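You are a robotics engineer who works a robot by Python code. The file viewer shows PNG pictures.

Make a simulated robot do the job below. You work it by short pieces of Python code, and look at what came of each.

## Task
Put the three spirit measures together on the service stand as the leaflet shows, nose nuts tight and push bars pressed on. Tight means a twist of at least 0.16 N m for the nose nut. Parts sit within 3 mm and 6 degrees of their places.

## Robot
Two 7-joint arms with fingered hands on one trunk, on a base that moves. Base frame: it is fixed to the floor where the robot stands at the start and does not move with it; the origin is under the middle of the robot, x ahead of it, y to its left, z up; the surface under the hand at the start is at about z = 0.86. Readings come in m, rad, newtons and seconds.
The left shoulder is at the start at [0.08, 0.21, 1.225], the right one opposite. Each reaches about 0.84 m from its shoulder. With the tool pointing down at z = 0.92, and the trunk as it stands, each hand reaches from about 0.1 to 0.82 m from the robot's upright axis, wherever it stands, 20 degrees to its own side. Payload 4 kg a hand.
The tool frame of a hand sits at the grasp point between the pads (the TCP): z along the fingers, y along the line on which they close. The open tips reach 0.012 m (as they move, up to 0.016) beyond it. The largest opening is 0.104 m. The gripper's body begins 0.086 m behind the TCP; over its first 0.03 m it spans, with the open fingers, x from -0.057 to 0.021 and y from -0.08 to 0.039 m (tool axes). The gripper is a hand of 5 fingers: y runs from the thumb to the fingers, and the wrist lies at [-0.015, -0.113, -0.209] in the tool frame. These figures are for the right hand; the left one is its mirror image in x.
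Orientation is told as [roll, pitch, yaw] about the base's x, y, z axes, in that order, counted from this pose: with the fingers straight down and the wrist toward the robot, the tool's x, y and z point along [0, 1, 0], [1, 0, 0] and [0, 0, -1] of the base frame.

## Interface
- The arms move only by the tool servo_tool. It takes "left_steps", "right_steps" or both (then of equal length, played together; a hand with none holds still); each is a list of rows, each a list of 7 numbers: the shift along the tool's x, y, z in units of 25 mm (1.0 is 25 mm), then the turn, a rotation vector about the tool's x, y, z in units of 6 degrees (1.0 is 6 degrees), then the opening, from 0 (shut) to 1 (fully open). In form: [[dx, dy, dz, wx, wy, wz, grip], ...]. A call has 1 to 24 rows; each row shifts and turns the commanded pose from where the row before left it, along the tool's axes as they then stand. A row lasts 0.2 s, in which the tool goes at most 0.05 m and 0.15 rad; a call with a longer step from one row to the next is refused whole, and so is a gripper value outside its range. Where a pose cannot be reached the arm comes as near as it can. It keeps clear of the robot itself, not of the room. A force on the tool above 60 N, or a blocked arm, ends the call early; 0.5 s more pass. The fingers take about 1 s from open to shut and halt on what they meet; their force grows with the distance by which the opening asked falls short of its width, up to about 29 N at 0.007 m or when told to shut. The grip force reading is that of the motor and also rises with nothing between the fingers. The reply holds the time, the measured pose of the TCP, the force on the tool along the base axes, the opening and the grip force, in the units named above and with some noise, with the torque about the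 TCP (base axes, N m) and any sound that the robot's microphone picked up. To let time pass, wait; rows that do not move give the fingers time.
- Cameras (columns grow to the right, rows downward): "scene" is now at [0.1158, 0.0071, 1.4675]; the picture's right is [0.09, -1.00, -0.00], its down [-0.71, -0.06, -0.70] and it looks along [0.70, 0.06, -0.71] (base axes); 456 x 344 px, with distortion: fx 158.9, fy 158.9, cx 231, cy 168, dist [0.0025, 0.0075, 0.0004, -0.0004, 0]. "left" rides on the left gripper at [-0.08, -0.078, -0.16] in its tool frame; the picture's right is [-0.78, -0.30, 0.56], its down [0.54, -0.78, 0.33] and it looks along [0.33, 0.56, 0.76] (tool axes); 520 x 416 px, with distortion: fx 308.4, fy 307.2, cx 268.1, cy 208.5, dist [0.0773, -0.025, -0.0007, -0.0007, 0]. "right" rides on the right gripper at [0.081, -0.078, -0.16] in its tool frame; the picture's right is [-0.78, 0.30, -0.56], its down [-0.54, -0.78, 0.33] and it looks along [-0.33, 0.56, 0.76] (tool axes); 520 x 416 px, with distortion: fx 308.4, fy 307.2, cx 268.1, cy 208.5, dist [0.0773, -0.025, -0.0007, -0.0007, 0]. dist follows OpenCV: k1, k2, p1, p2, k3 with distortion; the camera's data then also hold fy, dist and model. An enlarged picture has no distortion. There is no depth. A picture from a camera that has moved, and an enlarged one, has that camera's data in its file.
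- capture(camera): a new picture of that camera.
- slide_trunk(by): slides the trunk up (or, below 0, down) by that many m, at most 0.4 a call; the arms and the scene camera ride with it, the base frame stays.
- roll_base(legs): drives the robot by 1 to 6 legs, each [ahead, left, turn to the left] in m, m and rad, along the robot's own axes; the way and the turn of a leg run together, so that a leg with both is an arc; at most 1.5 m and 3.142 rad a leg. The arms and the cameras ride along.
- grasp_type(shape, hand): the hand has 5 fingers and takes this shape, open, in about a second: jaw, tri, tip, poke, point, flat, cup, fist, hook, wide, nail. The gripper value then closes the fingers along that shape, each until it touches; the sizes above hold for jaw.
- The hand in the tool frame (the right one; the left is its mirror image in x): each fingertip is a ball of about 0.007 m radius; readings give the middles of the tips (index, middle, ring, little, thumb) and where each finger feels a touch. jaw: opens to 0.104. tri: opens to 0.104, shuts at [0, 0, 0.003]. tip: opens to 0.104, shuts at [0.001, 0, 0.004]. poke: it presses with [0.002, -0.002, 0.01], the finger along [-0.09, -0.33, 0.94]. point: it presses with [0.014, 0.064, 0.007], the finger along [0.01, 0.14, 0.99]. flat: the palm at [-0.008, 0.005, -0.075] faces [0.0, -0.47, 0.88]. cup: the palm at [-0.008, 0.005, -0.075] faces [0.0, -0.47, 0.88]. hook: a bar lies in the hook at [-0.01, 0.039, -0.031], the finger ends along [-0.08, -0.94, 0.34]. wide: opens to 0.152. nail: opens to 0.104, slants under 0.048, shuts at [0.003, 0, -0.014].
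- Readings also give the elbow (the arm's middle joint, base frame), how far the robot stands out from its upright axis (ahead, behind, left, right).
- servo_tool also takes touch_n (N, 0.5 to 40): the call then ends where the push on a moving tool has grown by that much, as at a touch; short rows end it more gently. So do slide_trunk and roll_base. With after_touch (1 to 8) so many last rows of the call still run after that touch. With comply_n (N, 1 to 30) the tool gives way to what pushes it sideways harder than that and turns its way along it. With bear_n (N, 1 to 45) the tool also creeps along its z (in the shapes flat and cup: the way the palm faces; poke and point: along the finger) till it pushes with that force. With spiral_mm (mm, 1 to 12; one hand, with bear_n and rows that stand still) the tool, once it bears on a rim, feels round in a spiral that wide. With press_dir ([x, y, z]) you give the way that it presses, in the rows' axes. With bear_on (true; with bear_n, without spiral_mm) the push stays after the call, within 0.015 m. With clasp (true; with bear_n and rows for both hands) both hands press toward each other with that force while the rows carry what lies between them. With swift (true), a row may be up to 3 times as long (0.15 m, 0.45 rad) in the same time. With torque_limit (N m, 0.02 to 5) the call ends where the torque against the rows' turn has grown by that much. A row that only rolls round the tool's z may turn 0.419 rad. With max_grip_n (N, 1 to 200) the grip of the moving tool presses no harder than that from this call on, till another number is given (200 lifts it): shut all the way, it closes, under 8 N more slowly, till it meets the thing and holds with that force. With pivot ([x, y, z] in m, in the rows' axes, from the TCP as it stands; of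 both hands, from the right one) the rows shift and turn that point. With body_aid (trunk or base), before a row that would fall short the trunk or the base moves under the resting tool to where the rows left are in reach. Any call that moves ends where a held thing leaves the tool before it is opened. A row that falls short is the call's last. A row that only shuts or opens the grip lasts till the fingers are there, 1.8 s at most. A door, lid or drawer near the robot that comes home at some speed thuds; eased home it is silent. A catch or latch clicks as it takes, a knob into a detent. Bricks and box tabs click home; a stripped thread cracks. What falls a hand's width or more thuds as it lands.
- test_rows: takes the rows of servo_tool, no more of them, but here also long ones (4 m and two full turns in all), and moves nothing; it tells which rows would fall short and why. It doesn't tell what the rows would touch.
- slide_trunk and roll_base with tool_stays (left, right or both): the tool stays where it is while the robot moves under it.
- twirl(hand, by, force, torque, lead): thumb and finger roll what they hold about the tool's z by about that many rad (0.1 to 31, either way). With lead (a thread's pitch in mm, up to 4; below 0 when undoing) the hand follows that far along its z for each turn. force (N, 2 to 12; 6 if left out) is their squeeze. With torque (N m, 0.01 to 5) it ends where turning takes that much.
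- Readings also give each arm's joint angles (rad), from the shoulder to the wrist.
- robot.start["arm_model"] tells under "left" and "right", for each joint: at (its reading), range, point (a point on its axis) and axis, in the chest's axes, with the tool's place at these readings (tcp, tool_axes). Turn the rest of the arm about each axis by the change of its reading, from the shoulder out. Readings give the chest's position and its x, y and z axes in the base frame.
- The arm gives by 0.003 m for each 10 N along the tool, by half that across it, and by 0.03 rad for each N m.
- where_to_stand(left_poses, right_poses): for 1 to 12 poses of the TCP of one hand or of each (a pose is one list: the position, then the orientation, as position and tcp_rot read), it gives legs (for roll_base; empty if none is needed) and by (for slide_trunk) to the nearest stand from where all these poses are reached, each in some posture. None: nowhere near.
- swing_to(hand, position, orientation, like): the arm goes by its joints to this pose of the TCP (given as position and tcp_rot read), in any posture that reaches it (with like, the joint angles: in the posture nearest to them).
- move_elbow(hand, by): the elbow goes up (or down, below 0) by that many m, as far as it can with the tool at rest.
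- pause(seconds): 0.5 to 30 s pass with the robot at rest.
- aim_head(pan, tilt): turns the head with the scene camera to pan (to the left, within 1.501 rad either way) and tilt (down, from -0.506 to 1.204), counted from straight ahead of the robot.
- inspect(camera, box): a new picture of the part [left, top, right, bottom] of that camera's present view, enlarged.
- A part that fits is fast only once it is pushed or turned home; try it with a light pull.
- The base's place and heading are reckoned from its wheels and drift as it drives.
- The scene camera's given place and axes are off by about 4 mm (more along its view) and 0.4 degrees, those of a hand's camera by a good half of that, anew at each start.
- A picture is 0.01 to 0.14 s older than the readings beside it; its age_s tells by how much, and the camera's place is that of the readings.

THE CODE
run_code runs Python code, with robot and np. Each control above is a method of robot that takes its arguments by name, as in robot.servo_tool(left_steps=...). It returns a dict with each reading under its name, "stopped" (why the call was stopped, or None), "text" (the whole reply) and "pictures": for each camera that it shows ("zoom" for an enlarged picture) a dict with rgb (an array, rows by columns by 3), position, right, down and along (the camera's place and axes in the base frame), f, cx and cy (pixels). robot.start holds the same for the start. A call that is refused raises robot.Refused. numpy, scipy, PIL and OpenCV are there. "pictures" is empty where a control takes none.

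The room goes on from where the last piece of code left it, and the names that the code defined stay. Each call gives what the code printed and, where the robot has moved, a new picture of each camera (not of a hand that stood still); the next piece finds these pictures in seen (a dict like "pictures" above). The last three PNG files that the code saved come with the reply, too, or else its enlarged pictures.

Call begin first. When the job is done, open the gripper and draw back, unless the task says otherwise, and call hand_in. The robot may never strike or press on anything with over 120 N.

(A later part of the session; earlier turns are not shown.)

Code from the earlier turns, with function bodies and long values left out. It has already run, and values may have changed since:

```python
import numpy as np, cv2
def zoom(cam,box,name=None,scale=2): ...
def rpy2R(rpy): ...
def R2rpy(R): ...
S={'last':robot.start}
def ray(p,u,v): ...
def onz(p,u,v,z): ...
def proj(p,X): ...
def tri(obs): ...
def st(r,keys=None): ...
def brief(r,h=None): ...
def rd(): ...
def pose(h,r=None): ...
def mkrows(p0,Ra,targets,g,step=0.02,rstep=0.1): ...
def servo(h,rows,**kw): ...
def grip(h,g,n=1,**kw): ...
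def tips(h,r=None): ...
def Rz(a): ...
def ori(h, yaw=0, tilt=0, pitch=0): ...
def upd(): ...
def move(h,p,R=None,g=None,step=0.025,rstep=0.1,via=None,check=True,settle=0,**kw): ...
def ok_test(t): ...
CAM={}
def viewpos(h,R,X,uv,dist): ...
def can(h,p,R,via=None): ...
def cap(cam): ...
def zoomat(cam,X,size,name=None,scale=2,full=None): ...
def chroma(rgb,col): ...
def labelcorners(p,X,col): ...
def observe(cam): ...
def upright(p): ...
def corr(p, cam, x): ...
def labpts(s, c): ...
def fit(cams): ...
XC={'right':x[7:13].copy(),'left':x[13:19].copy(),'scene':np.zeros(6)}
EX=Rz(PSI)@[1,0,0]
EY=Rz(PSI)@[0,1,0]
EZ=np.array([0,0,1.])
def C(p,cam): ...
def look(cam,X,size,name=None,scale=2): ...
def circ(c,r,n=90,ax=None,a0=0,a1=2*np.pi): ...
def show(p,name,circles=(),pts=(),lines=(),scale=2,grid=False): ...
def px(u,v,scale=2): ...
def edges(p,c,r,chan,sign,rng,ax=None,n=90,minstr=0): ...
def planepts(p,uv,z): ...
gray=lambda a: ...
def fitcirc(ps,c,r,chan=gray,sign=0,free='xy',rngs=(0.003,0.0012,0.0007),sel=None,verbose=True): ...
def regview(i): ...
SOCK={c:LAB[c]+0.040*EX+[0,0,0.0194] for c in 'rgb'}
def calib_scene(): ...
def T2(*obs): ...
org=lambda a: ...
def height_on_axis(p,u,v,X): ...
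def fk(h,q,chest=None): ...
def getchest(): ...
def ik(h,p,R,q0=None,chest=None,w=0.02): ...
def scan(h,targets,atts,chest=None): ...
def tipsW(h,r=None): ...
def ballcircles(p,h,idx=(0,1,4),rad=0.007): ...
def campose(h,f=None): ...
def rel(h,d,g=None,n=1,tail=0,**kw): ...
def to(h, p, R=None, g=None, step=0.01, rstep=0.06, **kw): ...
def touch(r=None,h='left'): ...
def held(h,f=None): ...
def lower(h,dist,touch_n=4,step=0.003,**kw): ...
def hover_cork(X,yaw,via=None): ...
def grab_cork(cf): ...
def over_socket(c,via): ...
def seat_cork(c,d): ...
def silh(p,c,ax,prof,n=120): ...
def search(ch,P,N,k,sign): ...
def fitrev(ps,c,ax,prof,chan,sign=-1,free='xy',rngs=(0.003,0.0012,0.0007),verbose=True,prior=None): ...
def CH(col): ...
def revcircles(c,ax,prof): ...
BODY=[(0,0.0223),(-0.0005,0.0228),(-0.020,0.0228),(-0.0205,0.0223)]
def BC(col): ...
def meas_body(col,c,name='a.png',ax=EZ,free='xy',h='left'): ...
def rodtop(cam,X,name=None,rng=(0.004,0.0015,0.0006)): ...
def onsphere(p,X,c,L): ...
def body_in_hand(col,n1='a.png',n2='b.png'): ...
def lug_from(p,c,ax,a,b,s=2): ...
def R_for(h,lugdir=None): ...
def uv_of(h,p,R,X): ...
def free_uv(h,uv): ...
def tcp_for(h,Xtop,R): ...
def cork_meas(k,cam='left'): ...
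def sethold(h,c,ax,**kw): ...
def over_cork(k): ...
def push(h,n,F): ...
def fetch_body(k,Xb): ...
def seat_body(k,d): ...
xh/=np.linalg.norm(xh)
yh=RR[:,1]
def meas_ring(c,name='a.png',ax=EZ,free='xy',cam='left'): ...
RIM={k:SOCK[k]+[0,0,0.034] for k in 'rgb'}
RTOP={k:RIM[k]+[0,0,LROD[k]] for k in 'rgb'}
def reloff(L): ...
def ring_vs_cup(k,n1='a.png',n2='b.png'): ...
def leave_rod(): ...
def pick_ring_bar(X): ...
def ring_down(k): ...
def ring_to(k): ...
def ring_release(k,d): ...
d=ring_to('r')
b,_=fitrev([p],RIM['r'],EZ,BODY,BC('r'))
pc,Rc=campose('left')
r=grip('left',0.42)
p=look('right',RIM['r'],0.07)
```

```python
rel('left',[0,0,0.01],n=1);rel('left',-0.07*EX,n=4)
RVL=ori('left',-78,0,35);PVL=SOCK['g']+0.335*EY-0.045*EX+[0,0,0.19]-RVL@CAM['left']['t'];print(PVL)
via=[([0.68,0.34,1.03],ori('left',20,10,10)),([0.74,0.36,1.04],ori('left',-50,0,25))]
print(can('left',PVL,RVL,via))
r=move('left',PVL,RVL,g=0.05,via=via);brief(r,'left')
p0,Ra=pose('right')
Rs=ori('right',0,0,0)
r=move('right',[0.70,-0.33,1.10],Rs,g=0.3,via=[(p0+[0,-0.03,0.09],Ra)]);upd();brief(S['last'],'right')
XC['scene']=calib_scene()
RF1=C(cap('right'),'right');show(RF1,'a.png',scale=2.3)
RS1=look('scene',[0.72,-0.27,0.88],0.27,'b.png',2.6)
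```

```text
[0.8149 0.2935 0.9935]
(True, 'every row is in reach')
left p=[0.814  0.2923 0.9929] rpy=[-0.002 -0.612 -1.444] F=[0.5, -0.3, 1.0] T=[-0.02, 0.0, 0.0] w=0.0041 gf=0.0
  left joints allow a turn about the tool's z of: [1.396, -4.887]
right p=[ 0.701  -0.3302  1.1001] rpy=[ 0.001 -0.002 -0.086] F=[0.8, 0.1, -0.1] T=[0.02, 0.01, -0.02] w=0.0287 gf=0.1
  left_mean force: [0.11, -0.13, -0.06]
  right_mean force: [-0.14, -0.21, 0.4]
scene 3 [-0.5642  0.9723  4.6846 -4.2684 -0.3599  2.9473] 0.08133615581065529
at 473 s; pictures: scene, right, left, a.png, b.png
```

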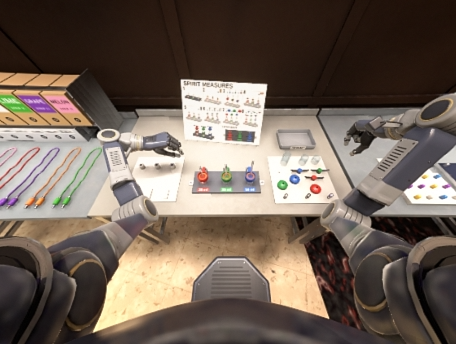

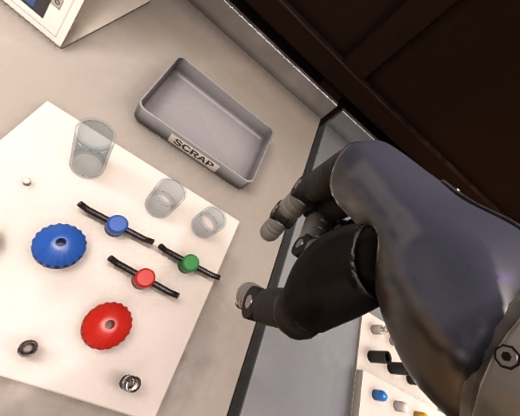

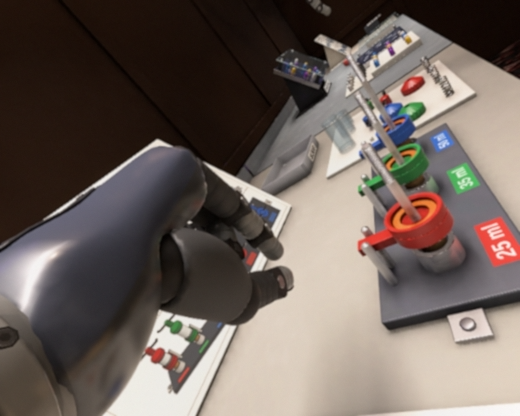

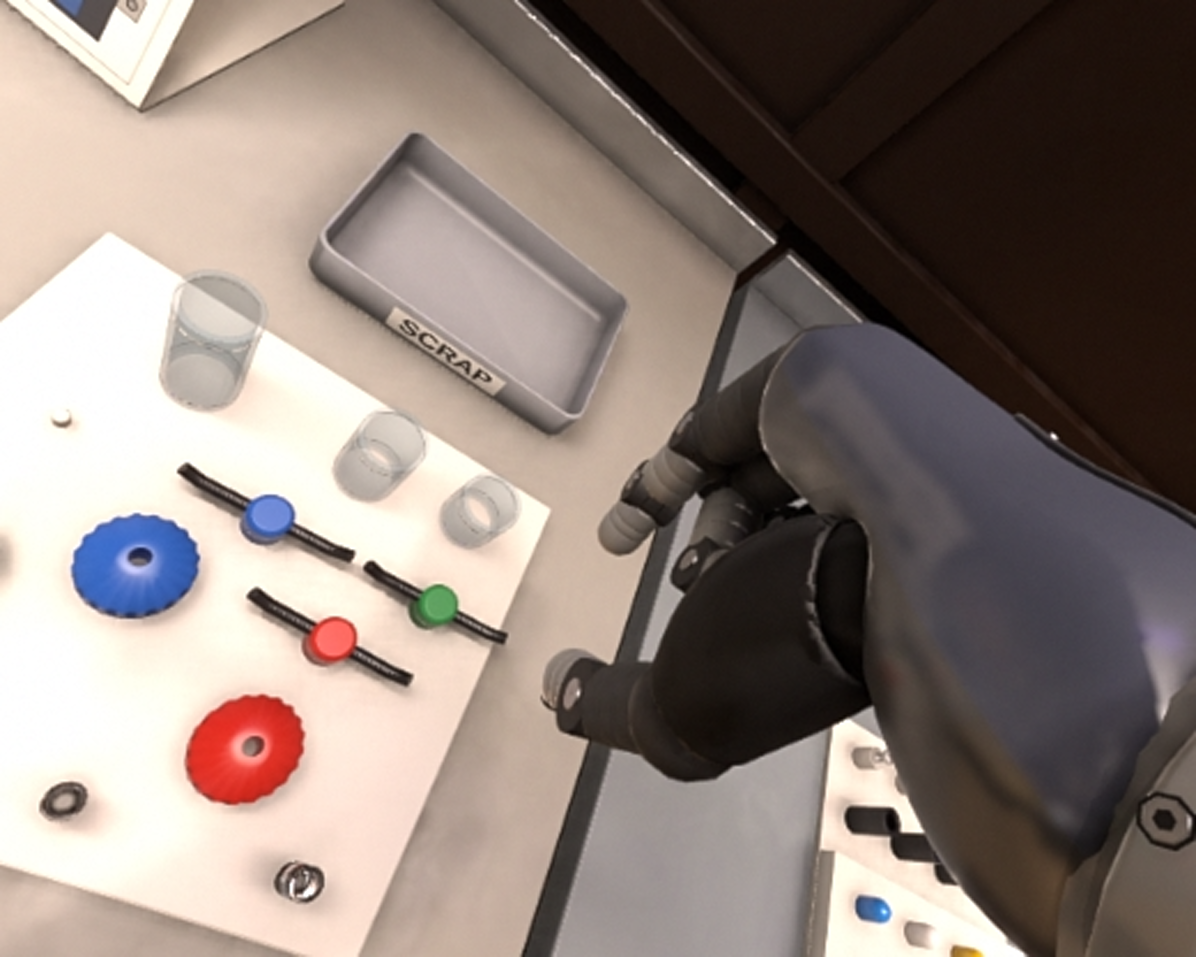

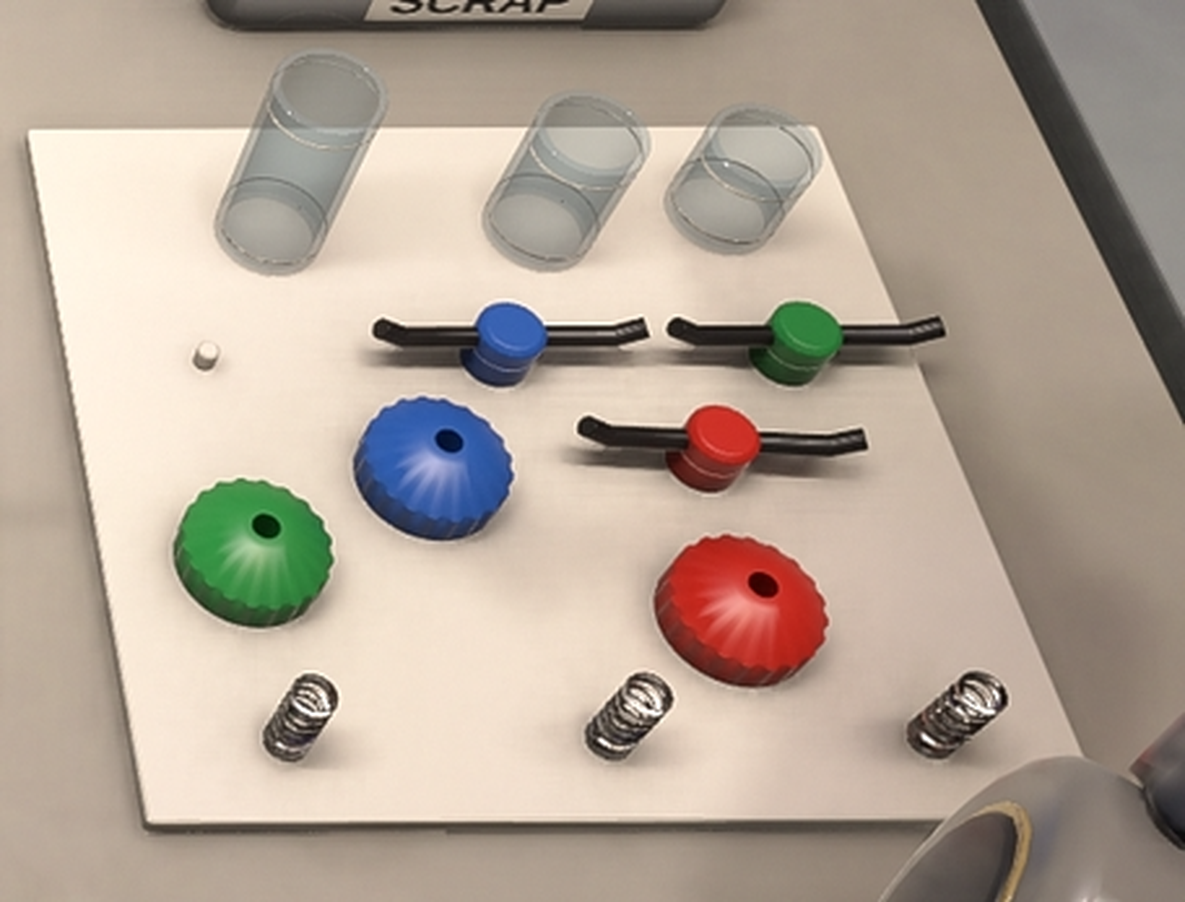

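```python
Q={}
for k,a,b in [('sprM',(63,801),(647,692)),('sprR',(299,884),(983,691)),('nutr',(252,745),(763,584)),('nutb',(141,555),(449,440)),('barb',(269,516),(511,327)),('barg',(437,604),(808,325)),('barr',(333,637),(724,430)),('glb',(219,305),(329,92)),('glg',(393,440),(594,134)),('glr',(489,503),(764,144))]:
    X,e=T2((RF1,*a,2.3),(RS1,*b,2.6));Q[k]=X;print(k,X,e)
Q['sprL']=onz(RS1,*px(314,693,2.6),Q['sprM'][2]);Q['nutg']=onz(RS1,*px(265,525,2.6),Q['nutb'][2]);print(Q['sprL'],Q['nutg'])
for k,uv in dict(sprM=(610,742),sprR=(933,740),glb=(270,228),glg=(541,226),glr=(722,212)).items(): print(k,'foot',onz(RS1,*px(*uv,2.6),0.867))
G1=look('right',Q['glb']-[0,0,0.03],0.1,'a.png')
G2=look('right',(Q['glg']+Q['glr'])/2-[0,0,0.02],0.1,'b.png')
G3=look('right',Q['nutr']-[0.0,0.01,0.01],0.12,'c.png')
```

```text
sprM [ 0.6251 -0.2395  0.8989] [0.27 0.27]
sprR [ 0.6159 -0.3303  0.9033] [1.47 1.47]
nutr [ 0.6598 -0.2907  0.8913] [0.74 0.74]
nutb [ 0.7175 -0.2149  0.8904] [0.64 0.64]
barb [ 0.7578 -0.2502  0.8876] [0.43 0.43]
barg [ 0.7484 -0.3425  0.8912] [0.08 0.08]
barr [ 0.7141 -0.3019  0.8889] [0.39 0.39]
glb [ 0.8154 -0.1909  0.9433] [0.34 0.34]
glg [ 0.8075 -0.2821  0.9218] [0.01 0.01]
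glr [ 0.8067 -0.3436  0.9103] [0.47 0.47]
[ 0.6329 -0.1454  0.8989] [ 0.6924 -0.1502  0.8904]
sprM foot [ 0.624  -0.2411  0.867 ]
sprR foot [ 0.6162 -0.3362  0.867 ]
glb foot [ 0.8188 -0.1939  0.867 ]
glg foot [ 0.8114 -0.2863  0.867 ]
glr foot [ 0.8118 -0.3502  0.867 ]
at 473 s; pictures: a.png, b.png, c.png
```

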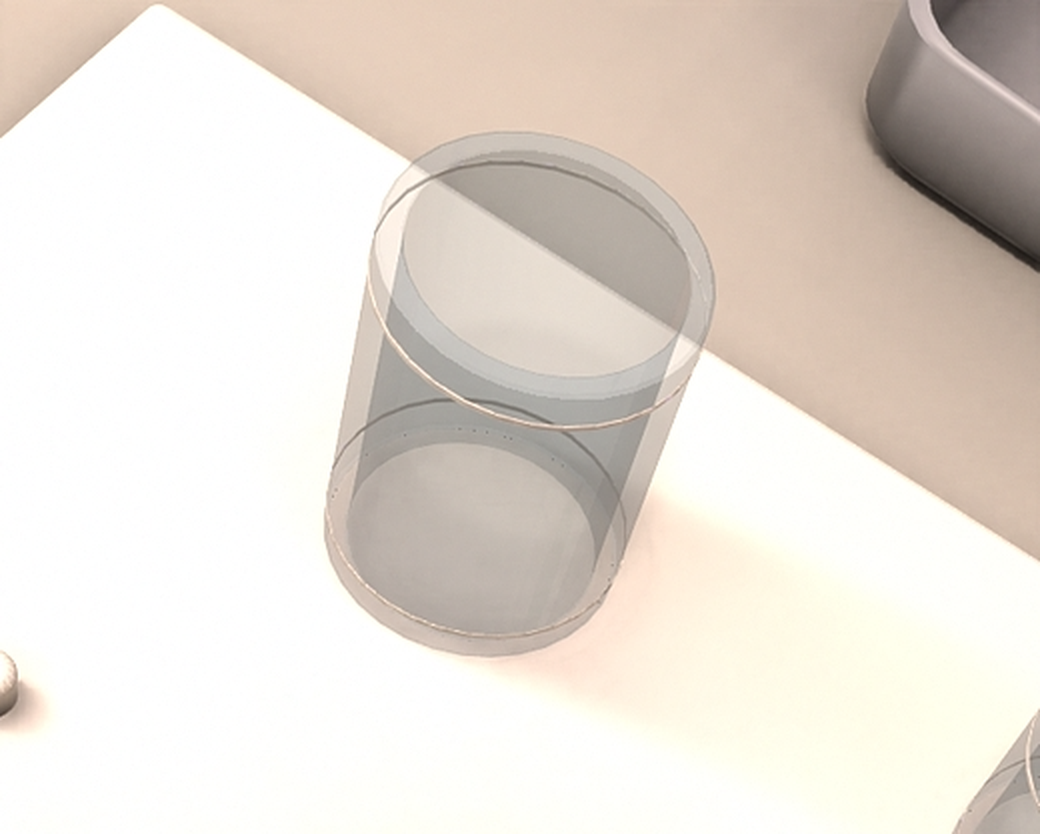

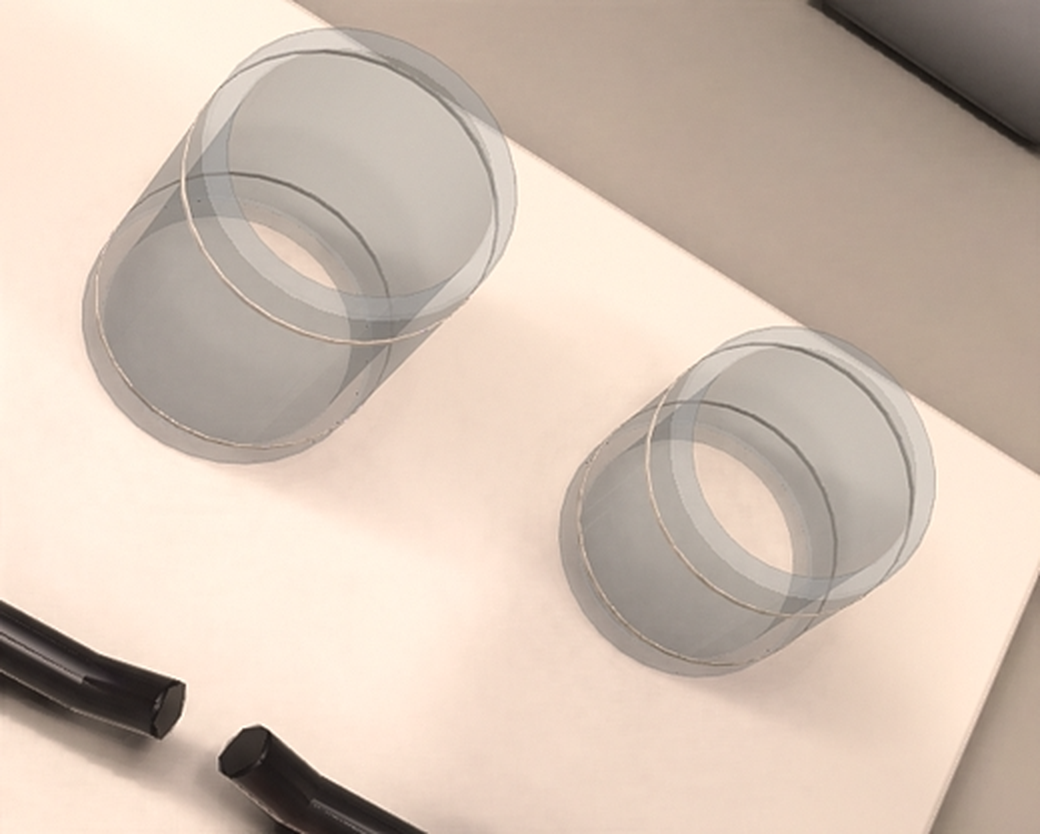

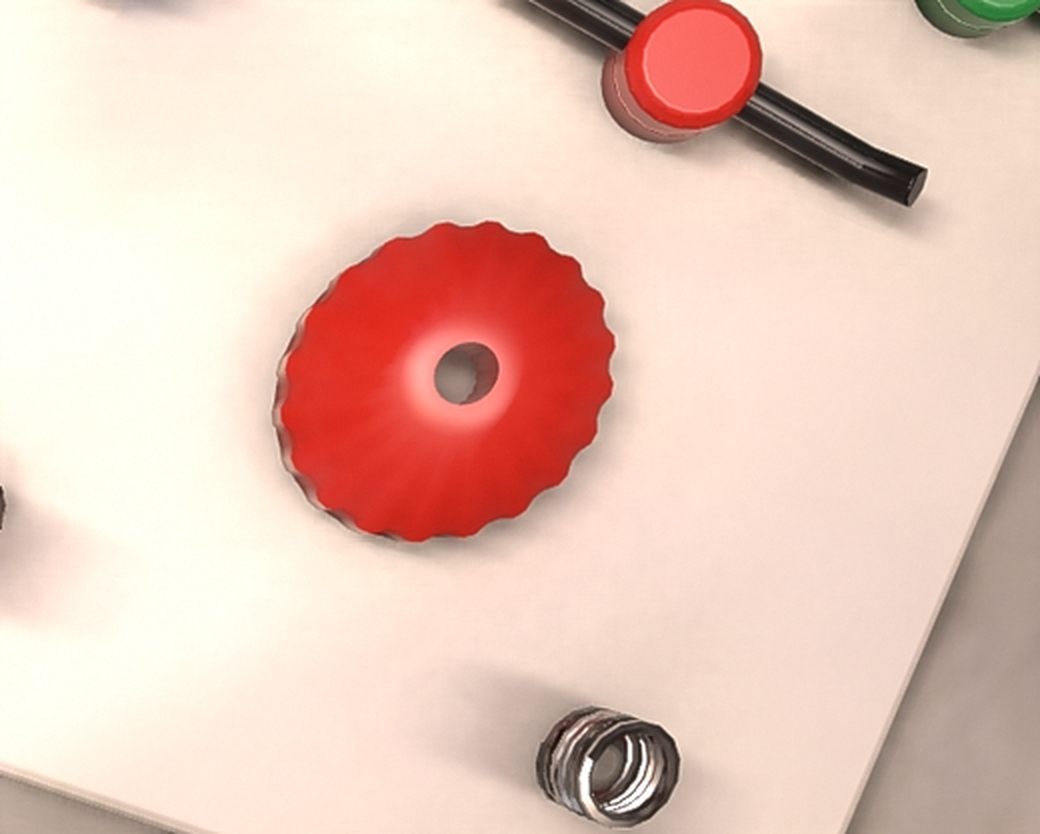

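```python
RS=ori('right',-65,25,0)
def hor(R):
    x=np.array([*R[:2,0],0]);return x/np.linalg.norm(x),R[:,1]
XS={'L':np.array([0.633,-0.1460,0.897]),'M':np.array([0.6245,-0.2405,0.897]),'R':np.array([0.6162,-0.335,0.897])}
via=[([0.66,-0.24,1.02],ori('right',-40,20,0)),(XS['L']+[0,0,0.08],RS)]
print(can('right',XS['L']+[0,0,0.025],RS,via))
r=move('right',XS['L']+[0,0,0.025],RS,g=0.28,via=via);upd();brief(S['last'],'right');print(S['last']['right_joint angles'],S['last']['right_elbow'],tips('right')[[0,4]])
def ballc(p,h,idx=(0,4),rad=0.007):
    pc,Rc=campose(h);return [(X,rad,X-p['position']) for X in (pc+tips(h)@Rc.T)[list(idx)]]
p=look('right',XS['L']+[0,0,0.005],0.075);PS1=p
show(p,'a.png',circles=ballc(p,'right')+[(XS['L'],0.007),(XS['L']-[0,0,0.03],0.007)])
p=look('left',XS['L']+[0,0,0.01],0.075);PS2=p
show(p,'b.png',circles=ballc(p,'right')+[(XS['L'],0.007),(XS['L']-[0,0,0.03],0.007)])
```

```text
(True, 'every row is in reach')
right p=[ 0.6311 -0.144   0.9217] rpy=[ 0.432  0.005 -1.215] F=[0.7, 0.5, -0.1] T=[0.01, 0.01, 0.02] w=0.0284 gf=0.0
  left_mean force: [-0.24, -0.34, -0.13]
  right_mean force: [0.09, -0.07, -0.05]
[-0.003, -0.265, -0.157, 2.135, -0.557, -1.309, 1.408] [0.2149, -0.0895, 1.0034] [[ 0.0001  0.0217  0.0046]
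 [ 0.0003 -0.0227  0.003 ]]
at 477 s; pictures: scene, right, a.png, b.png
```

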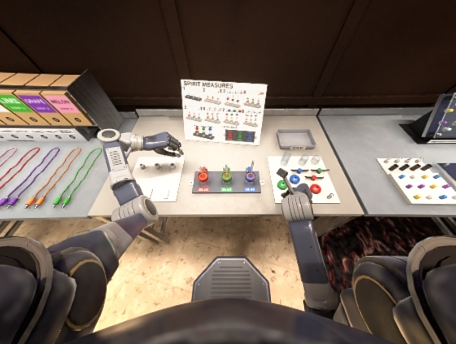

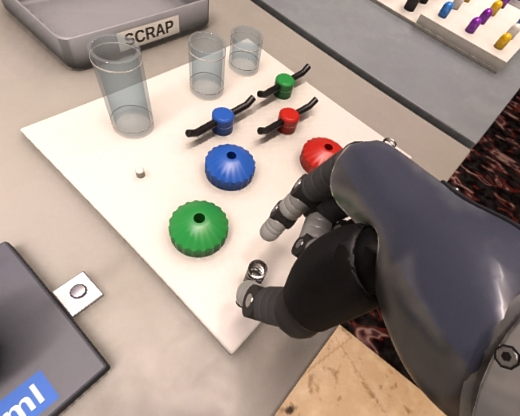

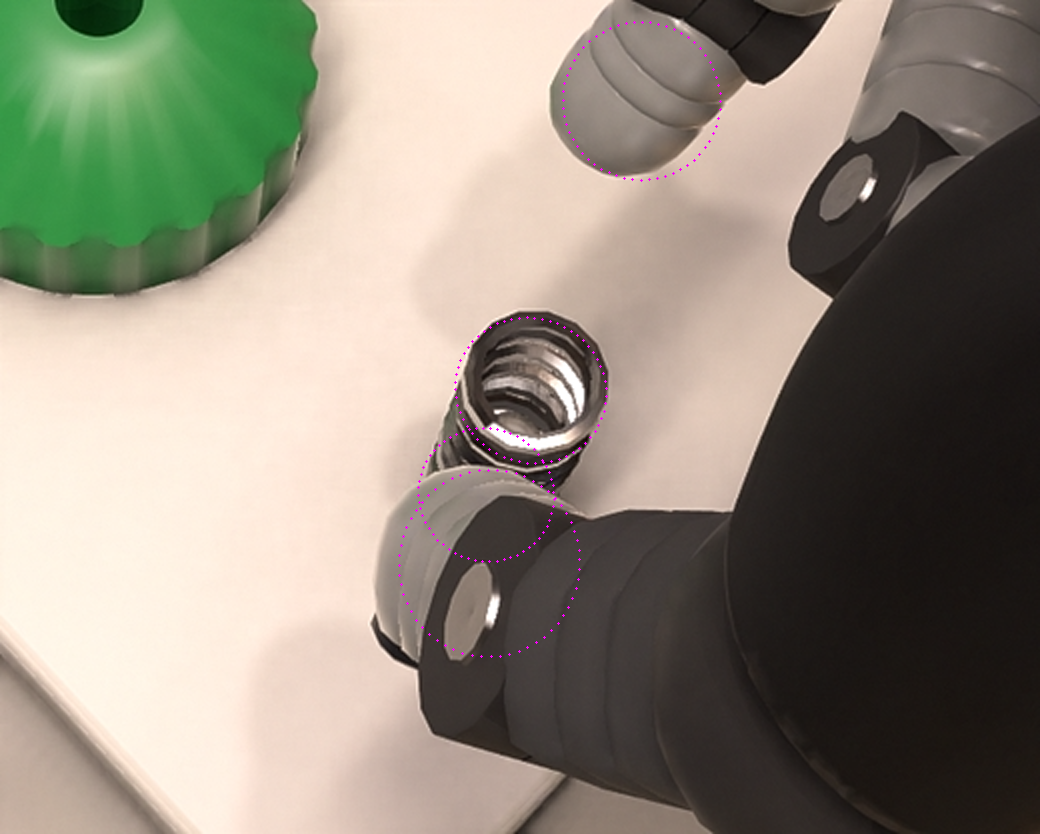

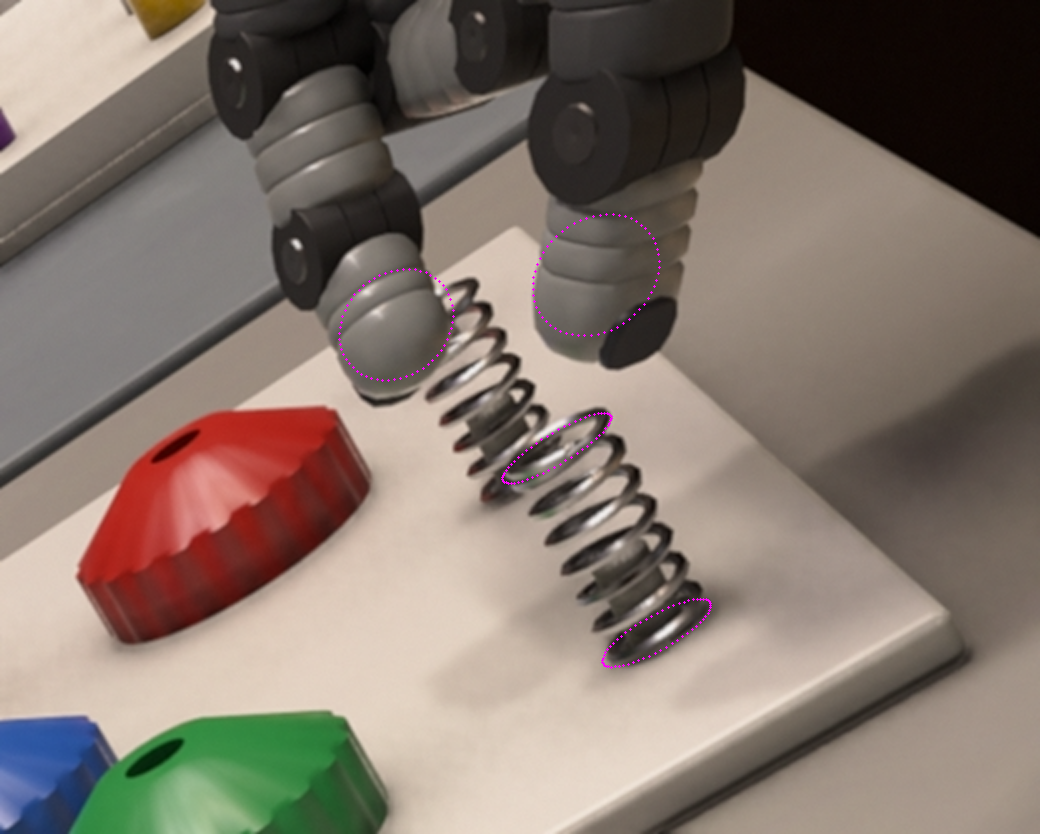

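```python
GP=np.array([0.0009,-0.0007,0.0044])
SPR=[(-0.0005,0.0069),(-0.029,0.0069)]
dark=lambda a:-a.mean(2)
def meas_spring(c,name='a.png',ax=EZ):
    p=look('right',c-[0,0,0.008],0.06)
    x=fitcirc([p],c-[0,0,0.0005],0.0069,gray,1,'xy',rngs=(0.0018,0.0008,0.0005));c=np.array([x[0],x[1],c[2]])
    show(p,name,circles=revcircles(c,ax,SPR))
    return c,p
def gp_to(X,R,**kw): return to('right',np.array(X)-R@GP,R,**kw)
def gp_off(X):
    pc,Rc=campose('right');return np.array(X)-(pc+Rc@GP)
c,p=meas_spring(XS['L'])
r=gp_to(c+[0,0,0.006],RS,touch_n=2)
c,p=meas_spring(c);print(gp_off(c)*1000)
r=gp_to(c-[0,0,0.008],RS,touch_n=2,step=0.005)
c,p=meas_spring(c);d=gp_off(c);print(d*1000)
p=look('left',XS['L']+[0,0,-0.005],0.075,'b.png')
```

```text
circle [ 0.633  -0.1472  0.8965  0.0069] inl 57 / 70
circle [ 0.6339 -0.1458  0.8965  0.0069] inl 55 / 70
[-0.5176  1.0749 -5.2751]
circle [ 0.6341 -0.1462  0.8965  0.0069] inl 50 / 67
[-1.0747  0.4722  9.6819]
at 480 s; pictures: scene, right, a.png, b.png
```

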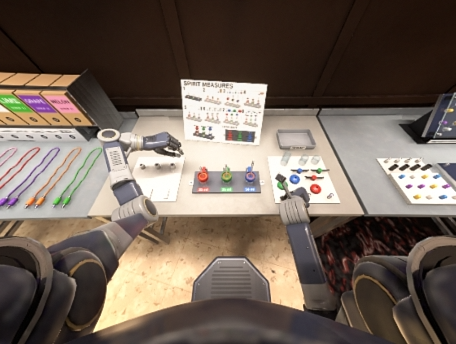

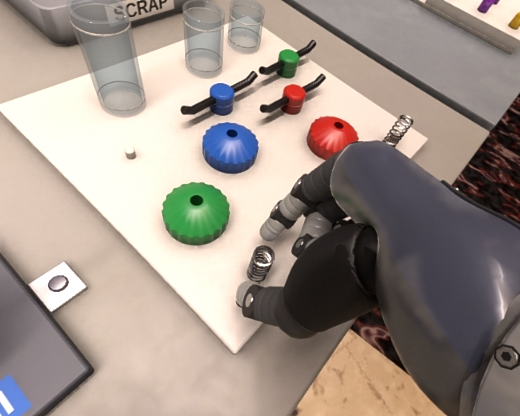

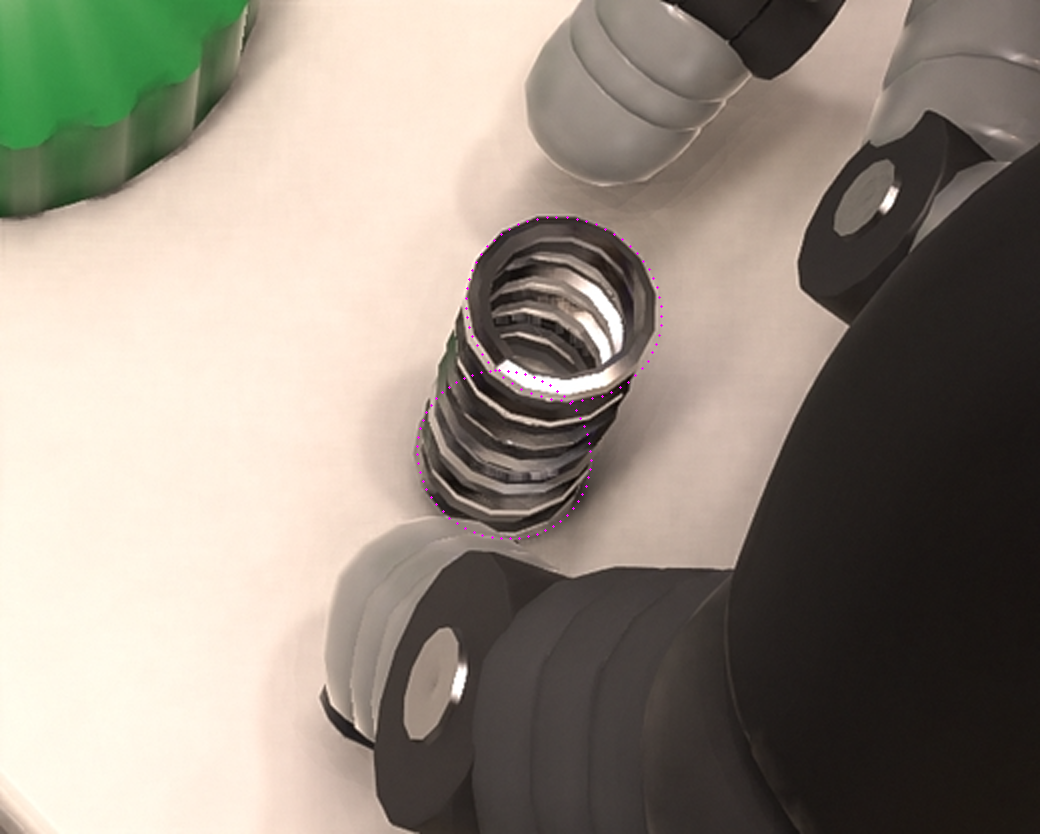

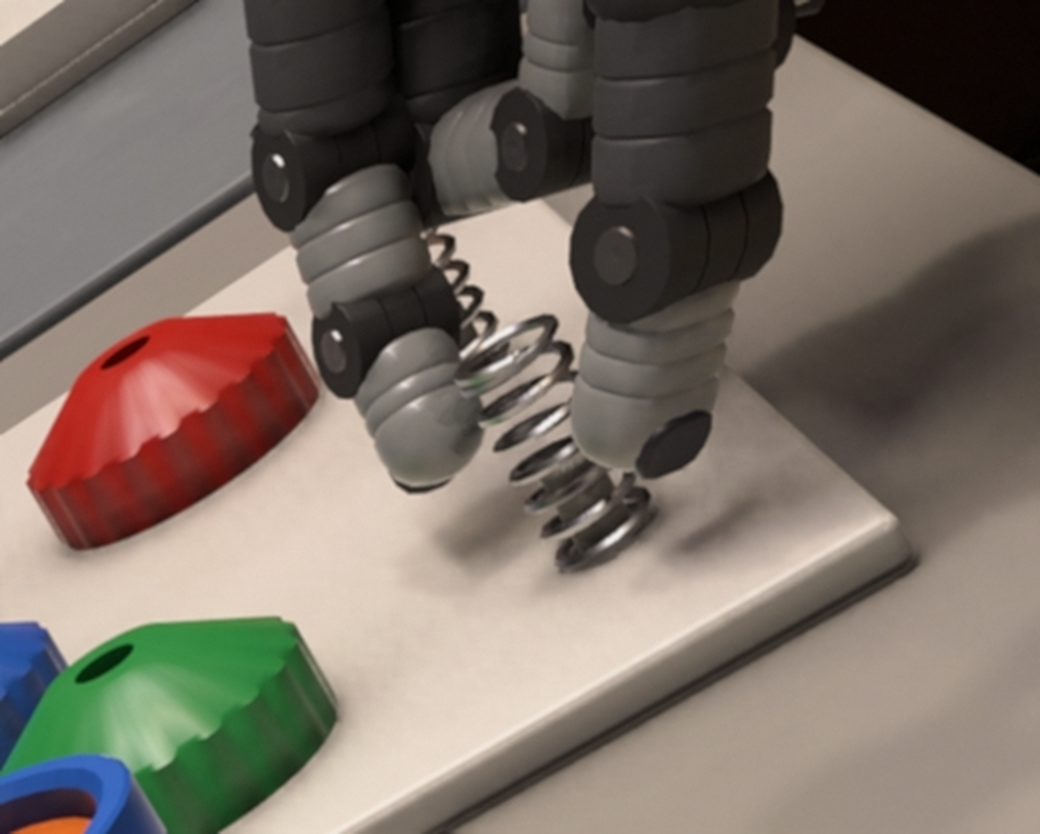

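```python
rel('right',[-0.0017,0.0005,0.001],tail=1)
c,p=meas_spring(c);print(gp_off(c)*1000)
r=grip('right',0.0,max_grip_n=5);r=upd();brief(r,'right');print(tips('right')[[0,4]])
c,p=meas_spring(c,'c.png');print(gp_off(c)*1000);sethold('right',c,EZ)
r=rel('right',[0,0,0.035],n=7,touch_n=4);brief(r,'right')
c,ax=held('right');c,p=meas_spring(c);print(gp_off(c)*1000);sethold('right',c,EZ)
p=look('left',c-[0,0,0.012],0.075);show(p,'b.png',circles=revcircles(c,EZ,SPR))
```

```text
circle [ 0.6329 -0.1466  0.8965  0.0069] inl 57 / 69
[ 1.2105 -0.9245  6.1266]
right p=[ 0.6317 -0.1484  0.8942] rpy=[ 0.438  0.001 -1.222] F=[0.8, 0.3, -0.2] T=[0.03, 0.02, -0.02] w=0.0027 gf=5.7
  left_mean force: [-0.26, -0.16, 0.21]
  right_mean force: [-0.57, -0.06, 0.73]
  right_touch: [[0.0009, 0.0054, 0.0051], None, None, None, [-0.0001, -0.0072, 0.0038]]
[[ 0.0017  0.0106  0.0053]
 [ 0.0006 -0.0133  0.004 ]]
circle [ 0.6331 -0.1462  0.8965  0.0069] inl 46 / 53
[1.6038 0.0657 6.4228]
right p=[ 0.6302 -0.1484  0.9291] rpy=[ 0.436  0.001 -1.213] F=[0.1, 0.6, 0.5] T=[0.0, 0.0, -0.02] w=0.0027 gf=5.1
  right_touch: [[0.0004, 0.0044, 0.005], None, None, None, [-0.0004, -0.0075, 0.0044]]
  right joints allow a turn about the tool's z of: [0.873, -1.571]
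circle [ 0.6331 -0.1458  0.9307  0.0069] inl 48 / 63
[1.6617 0.1004 6.4235]
at 484 s; pictures: scene, right, c.png, a.png, b.png
```

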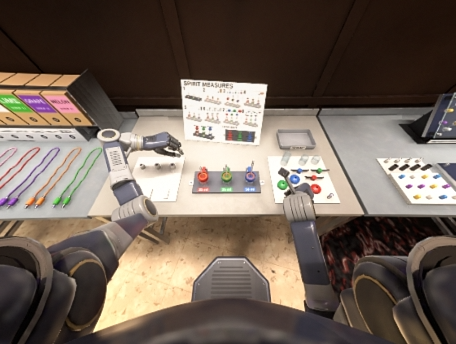

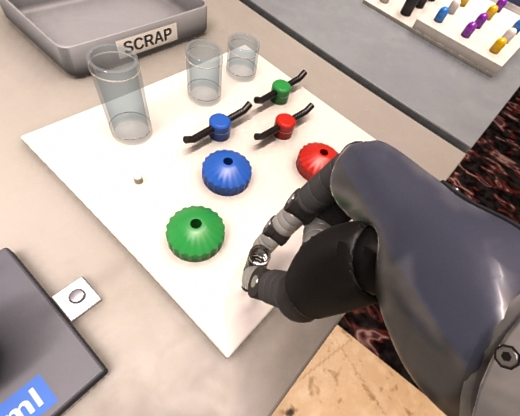

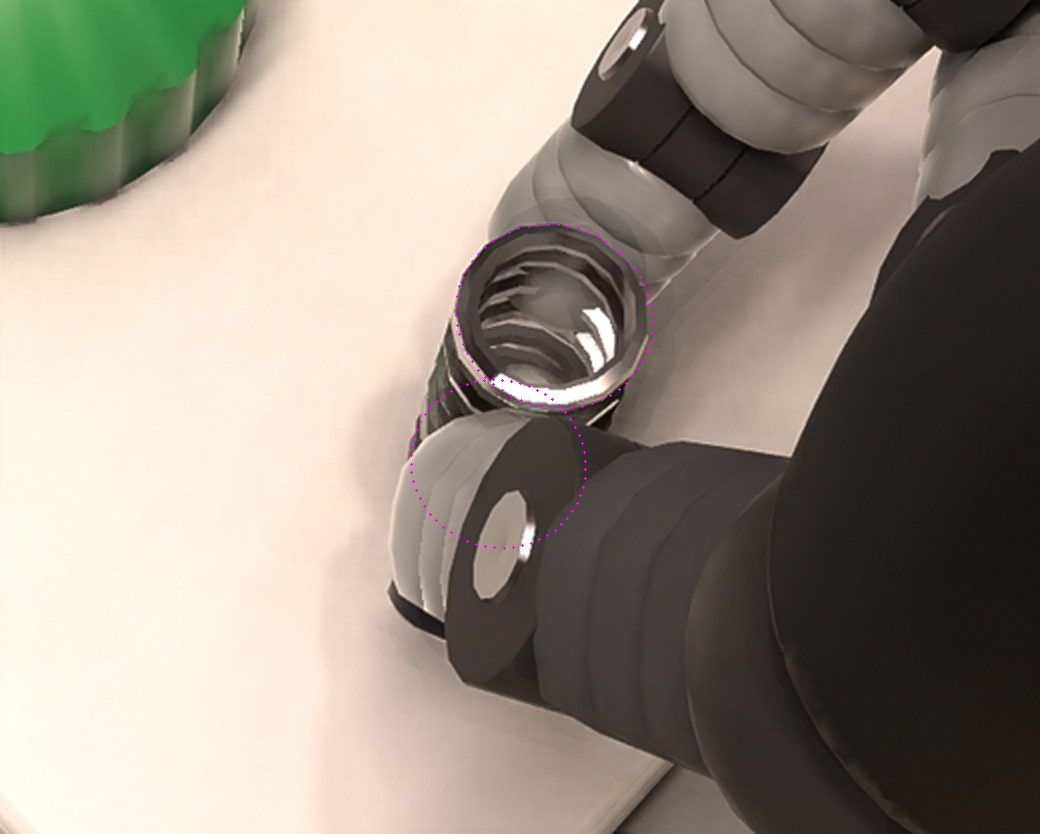

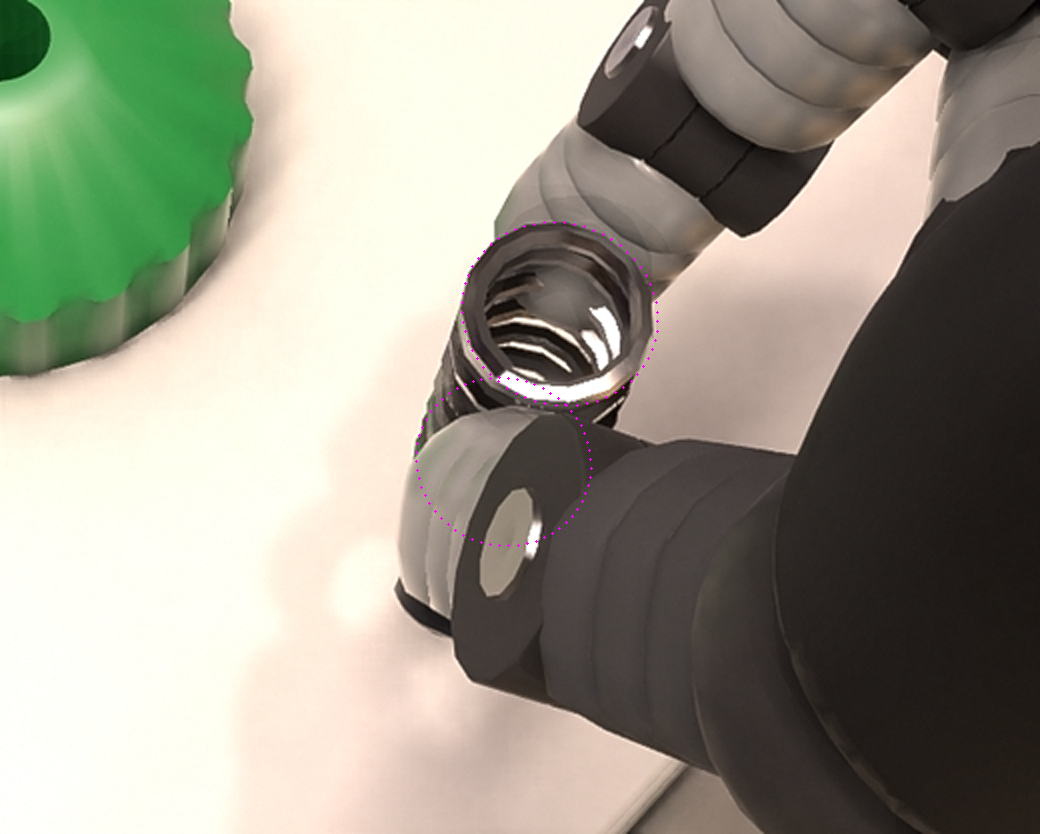

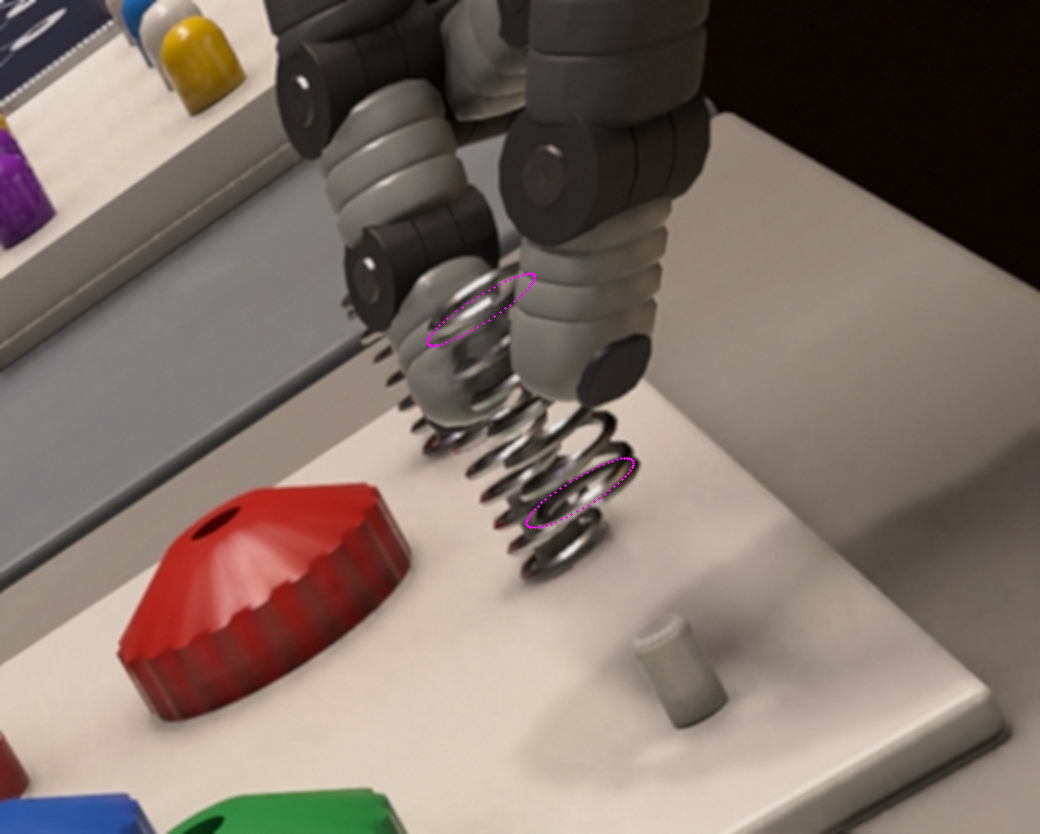

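```python
LS=0.030
def spring_over(k):
    tgt=tcp_for('right',RTOP[k]+[0,0,LS+0.007],RS)
    p0=pose('right')[0]
    via=[([p0[0],p0[1],0.97],RS),(tgt-0.06*EX-0.05*EY+[0,0,0.008],RS),(tgt-0.03*EX+[0,0,0.008],RS)]
    r=move('right',tgt,RS,via=via,step=0.02);upd()
    c,ax=held('right')
    p=look('right',c-[0,0,0.02],0.06)
    show(p,'a.png',circles=revcircles(c,ax,SPR)+[(RTOP[k],0.004),(RIM[k],0.0228)])
    q=look('left',c-[0,0,0.03],0.05)
    show(q,'b.png',circles=revcircles(c,ax,SPR)+[(RTOP[k],0.004)])
    print((c-LS*ax-RTOP[k])*1000)
    return p,q
pR,pL=spring_over('r');print(S['last']['right_joint angles'])
```

```text
[0.2395 0.1546 6.1036]
[-1.182, 0.846, 0.342, 1.185, -1.061, -1.796, 1.862]
at 491 s; pictures: scene, right, a.png, b.png
```

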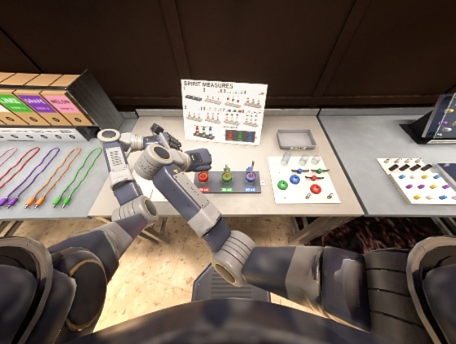

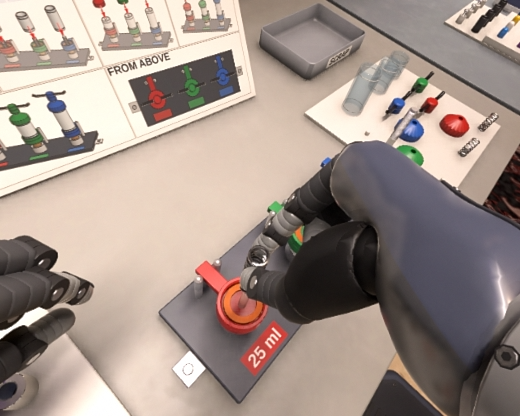

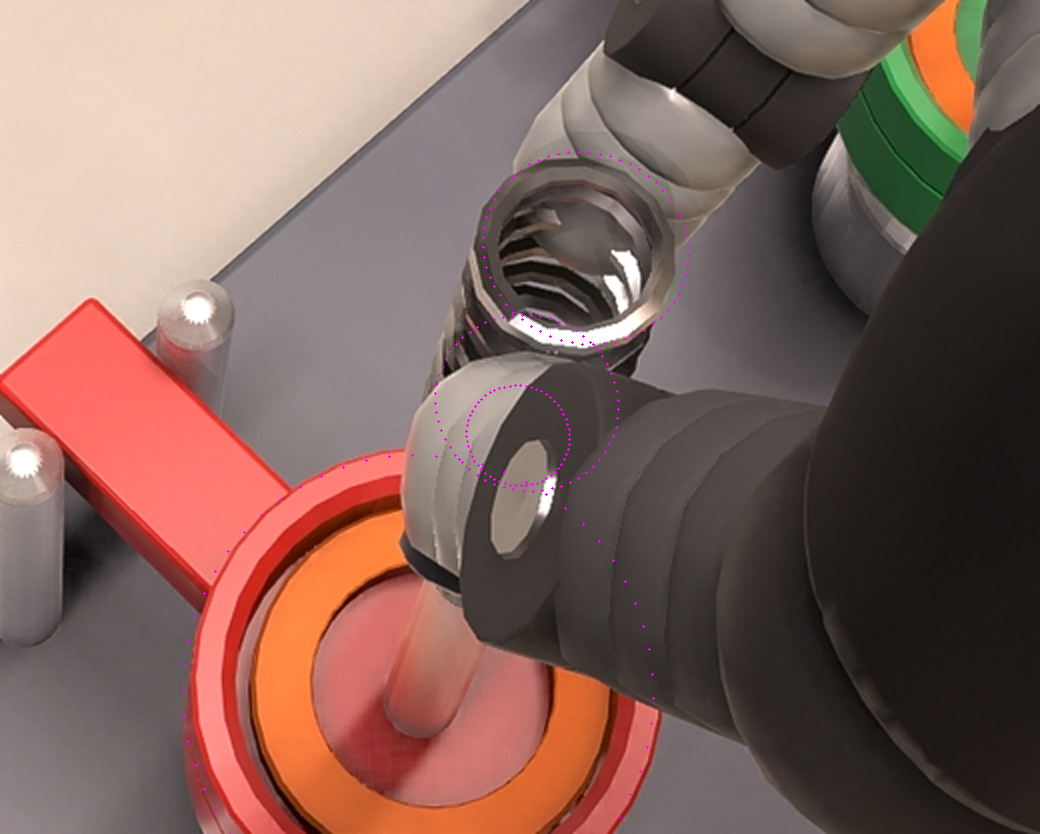

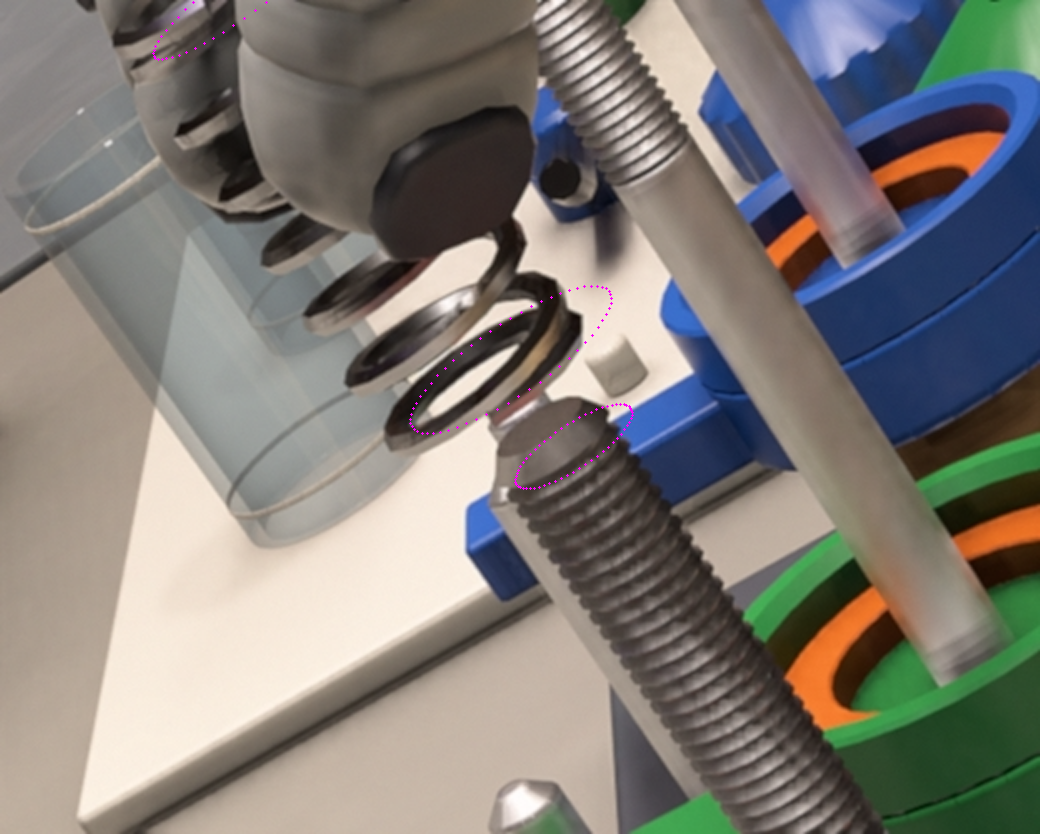

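```python
rel('right',-0.016*EX,n=2,tail=1)
c,ax=held('right')
p=look('right',c-[0,0,0.02],0.05);PA=p
show(p,'a.png',circles=revcircles(c,ax,SPR)+[(RTOP['r'],0.003)])
q=look('left',c-[0,0,0.02]+0.008*EX,0.06);PB_=q
show(q,'b.png',circles=revcircles(c,ax,SPR)+[(RTOP['r'],0.003)])
```

```text
at 492 s; pictures: scene, right, a.png, b.png
```

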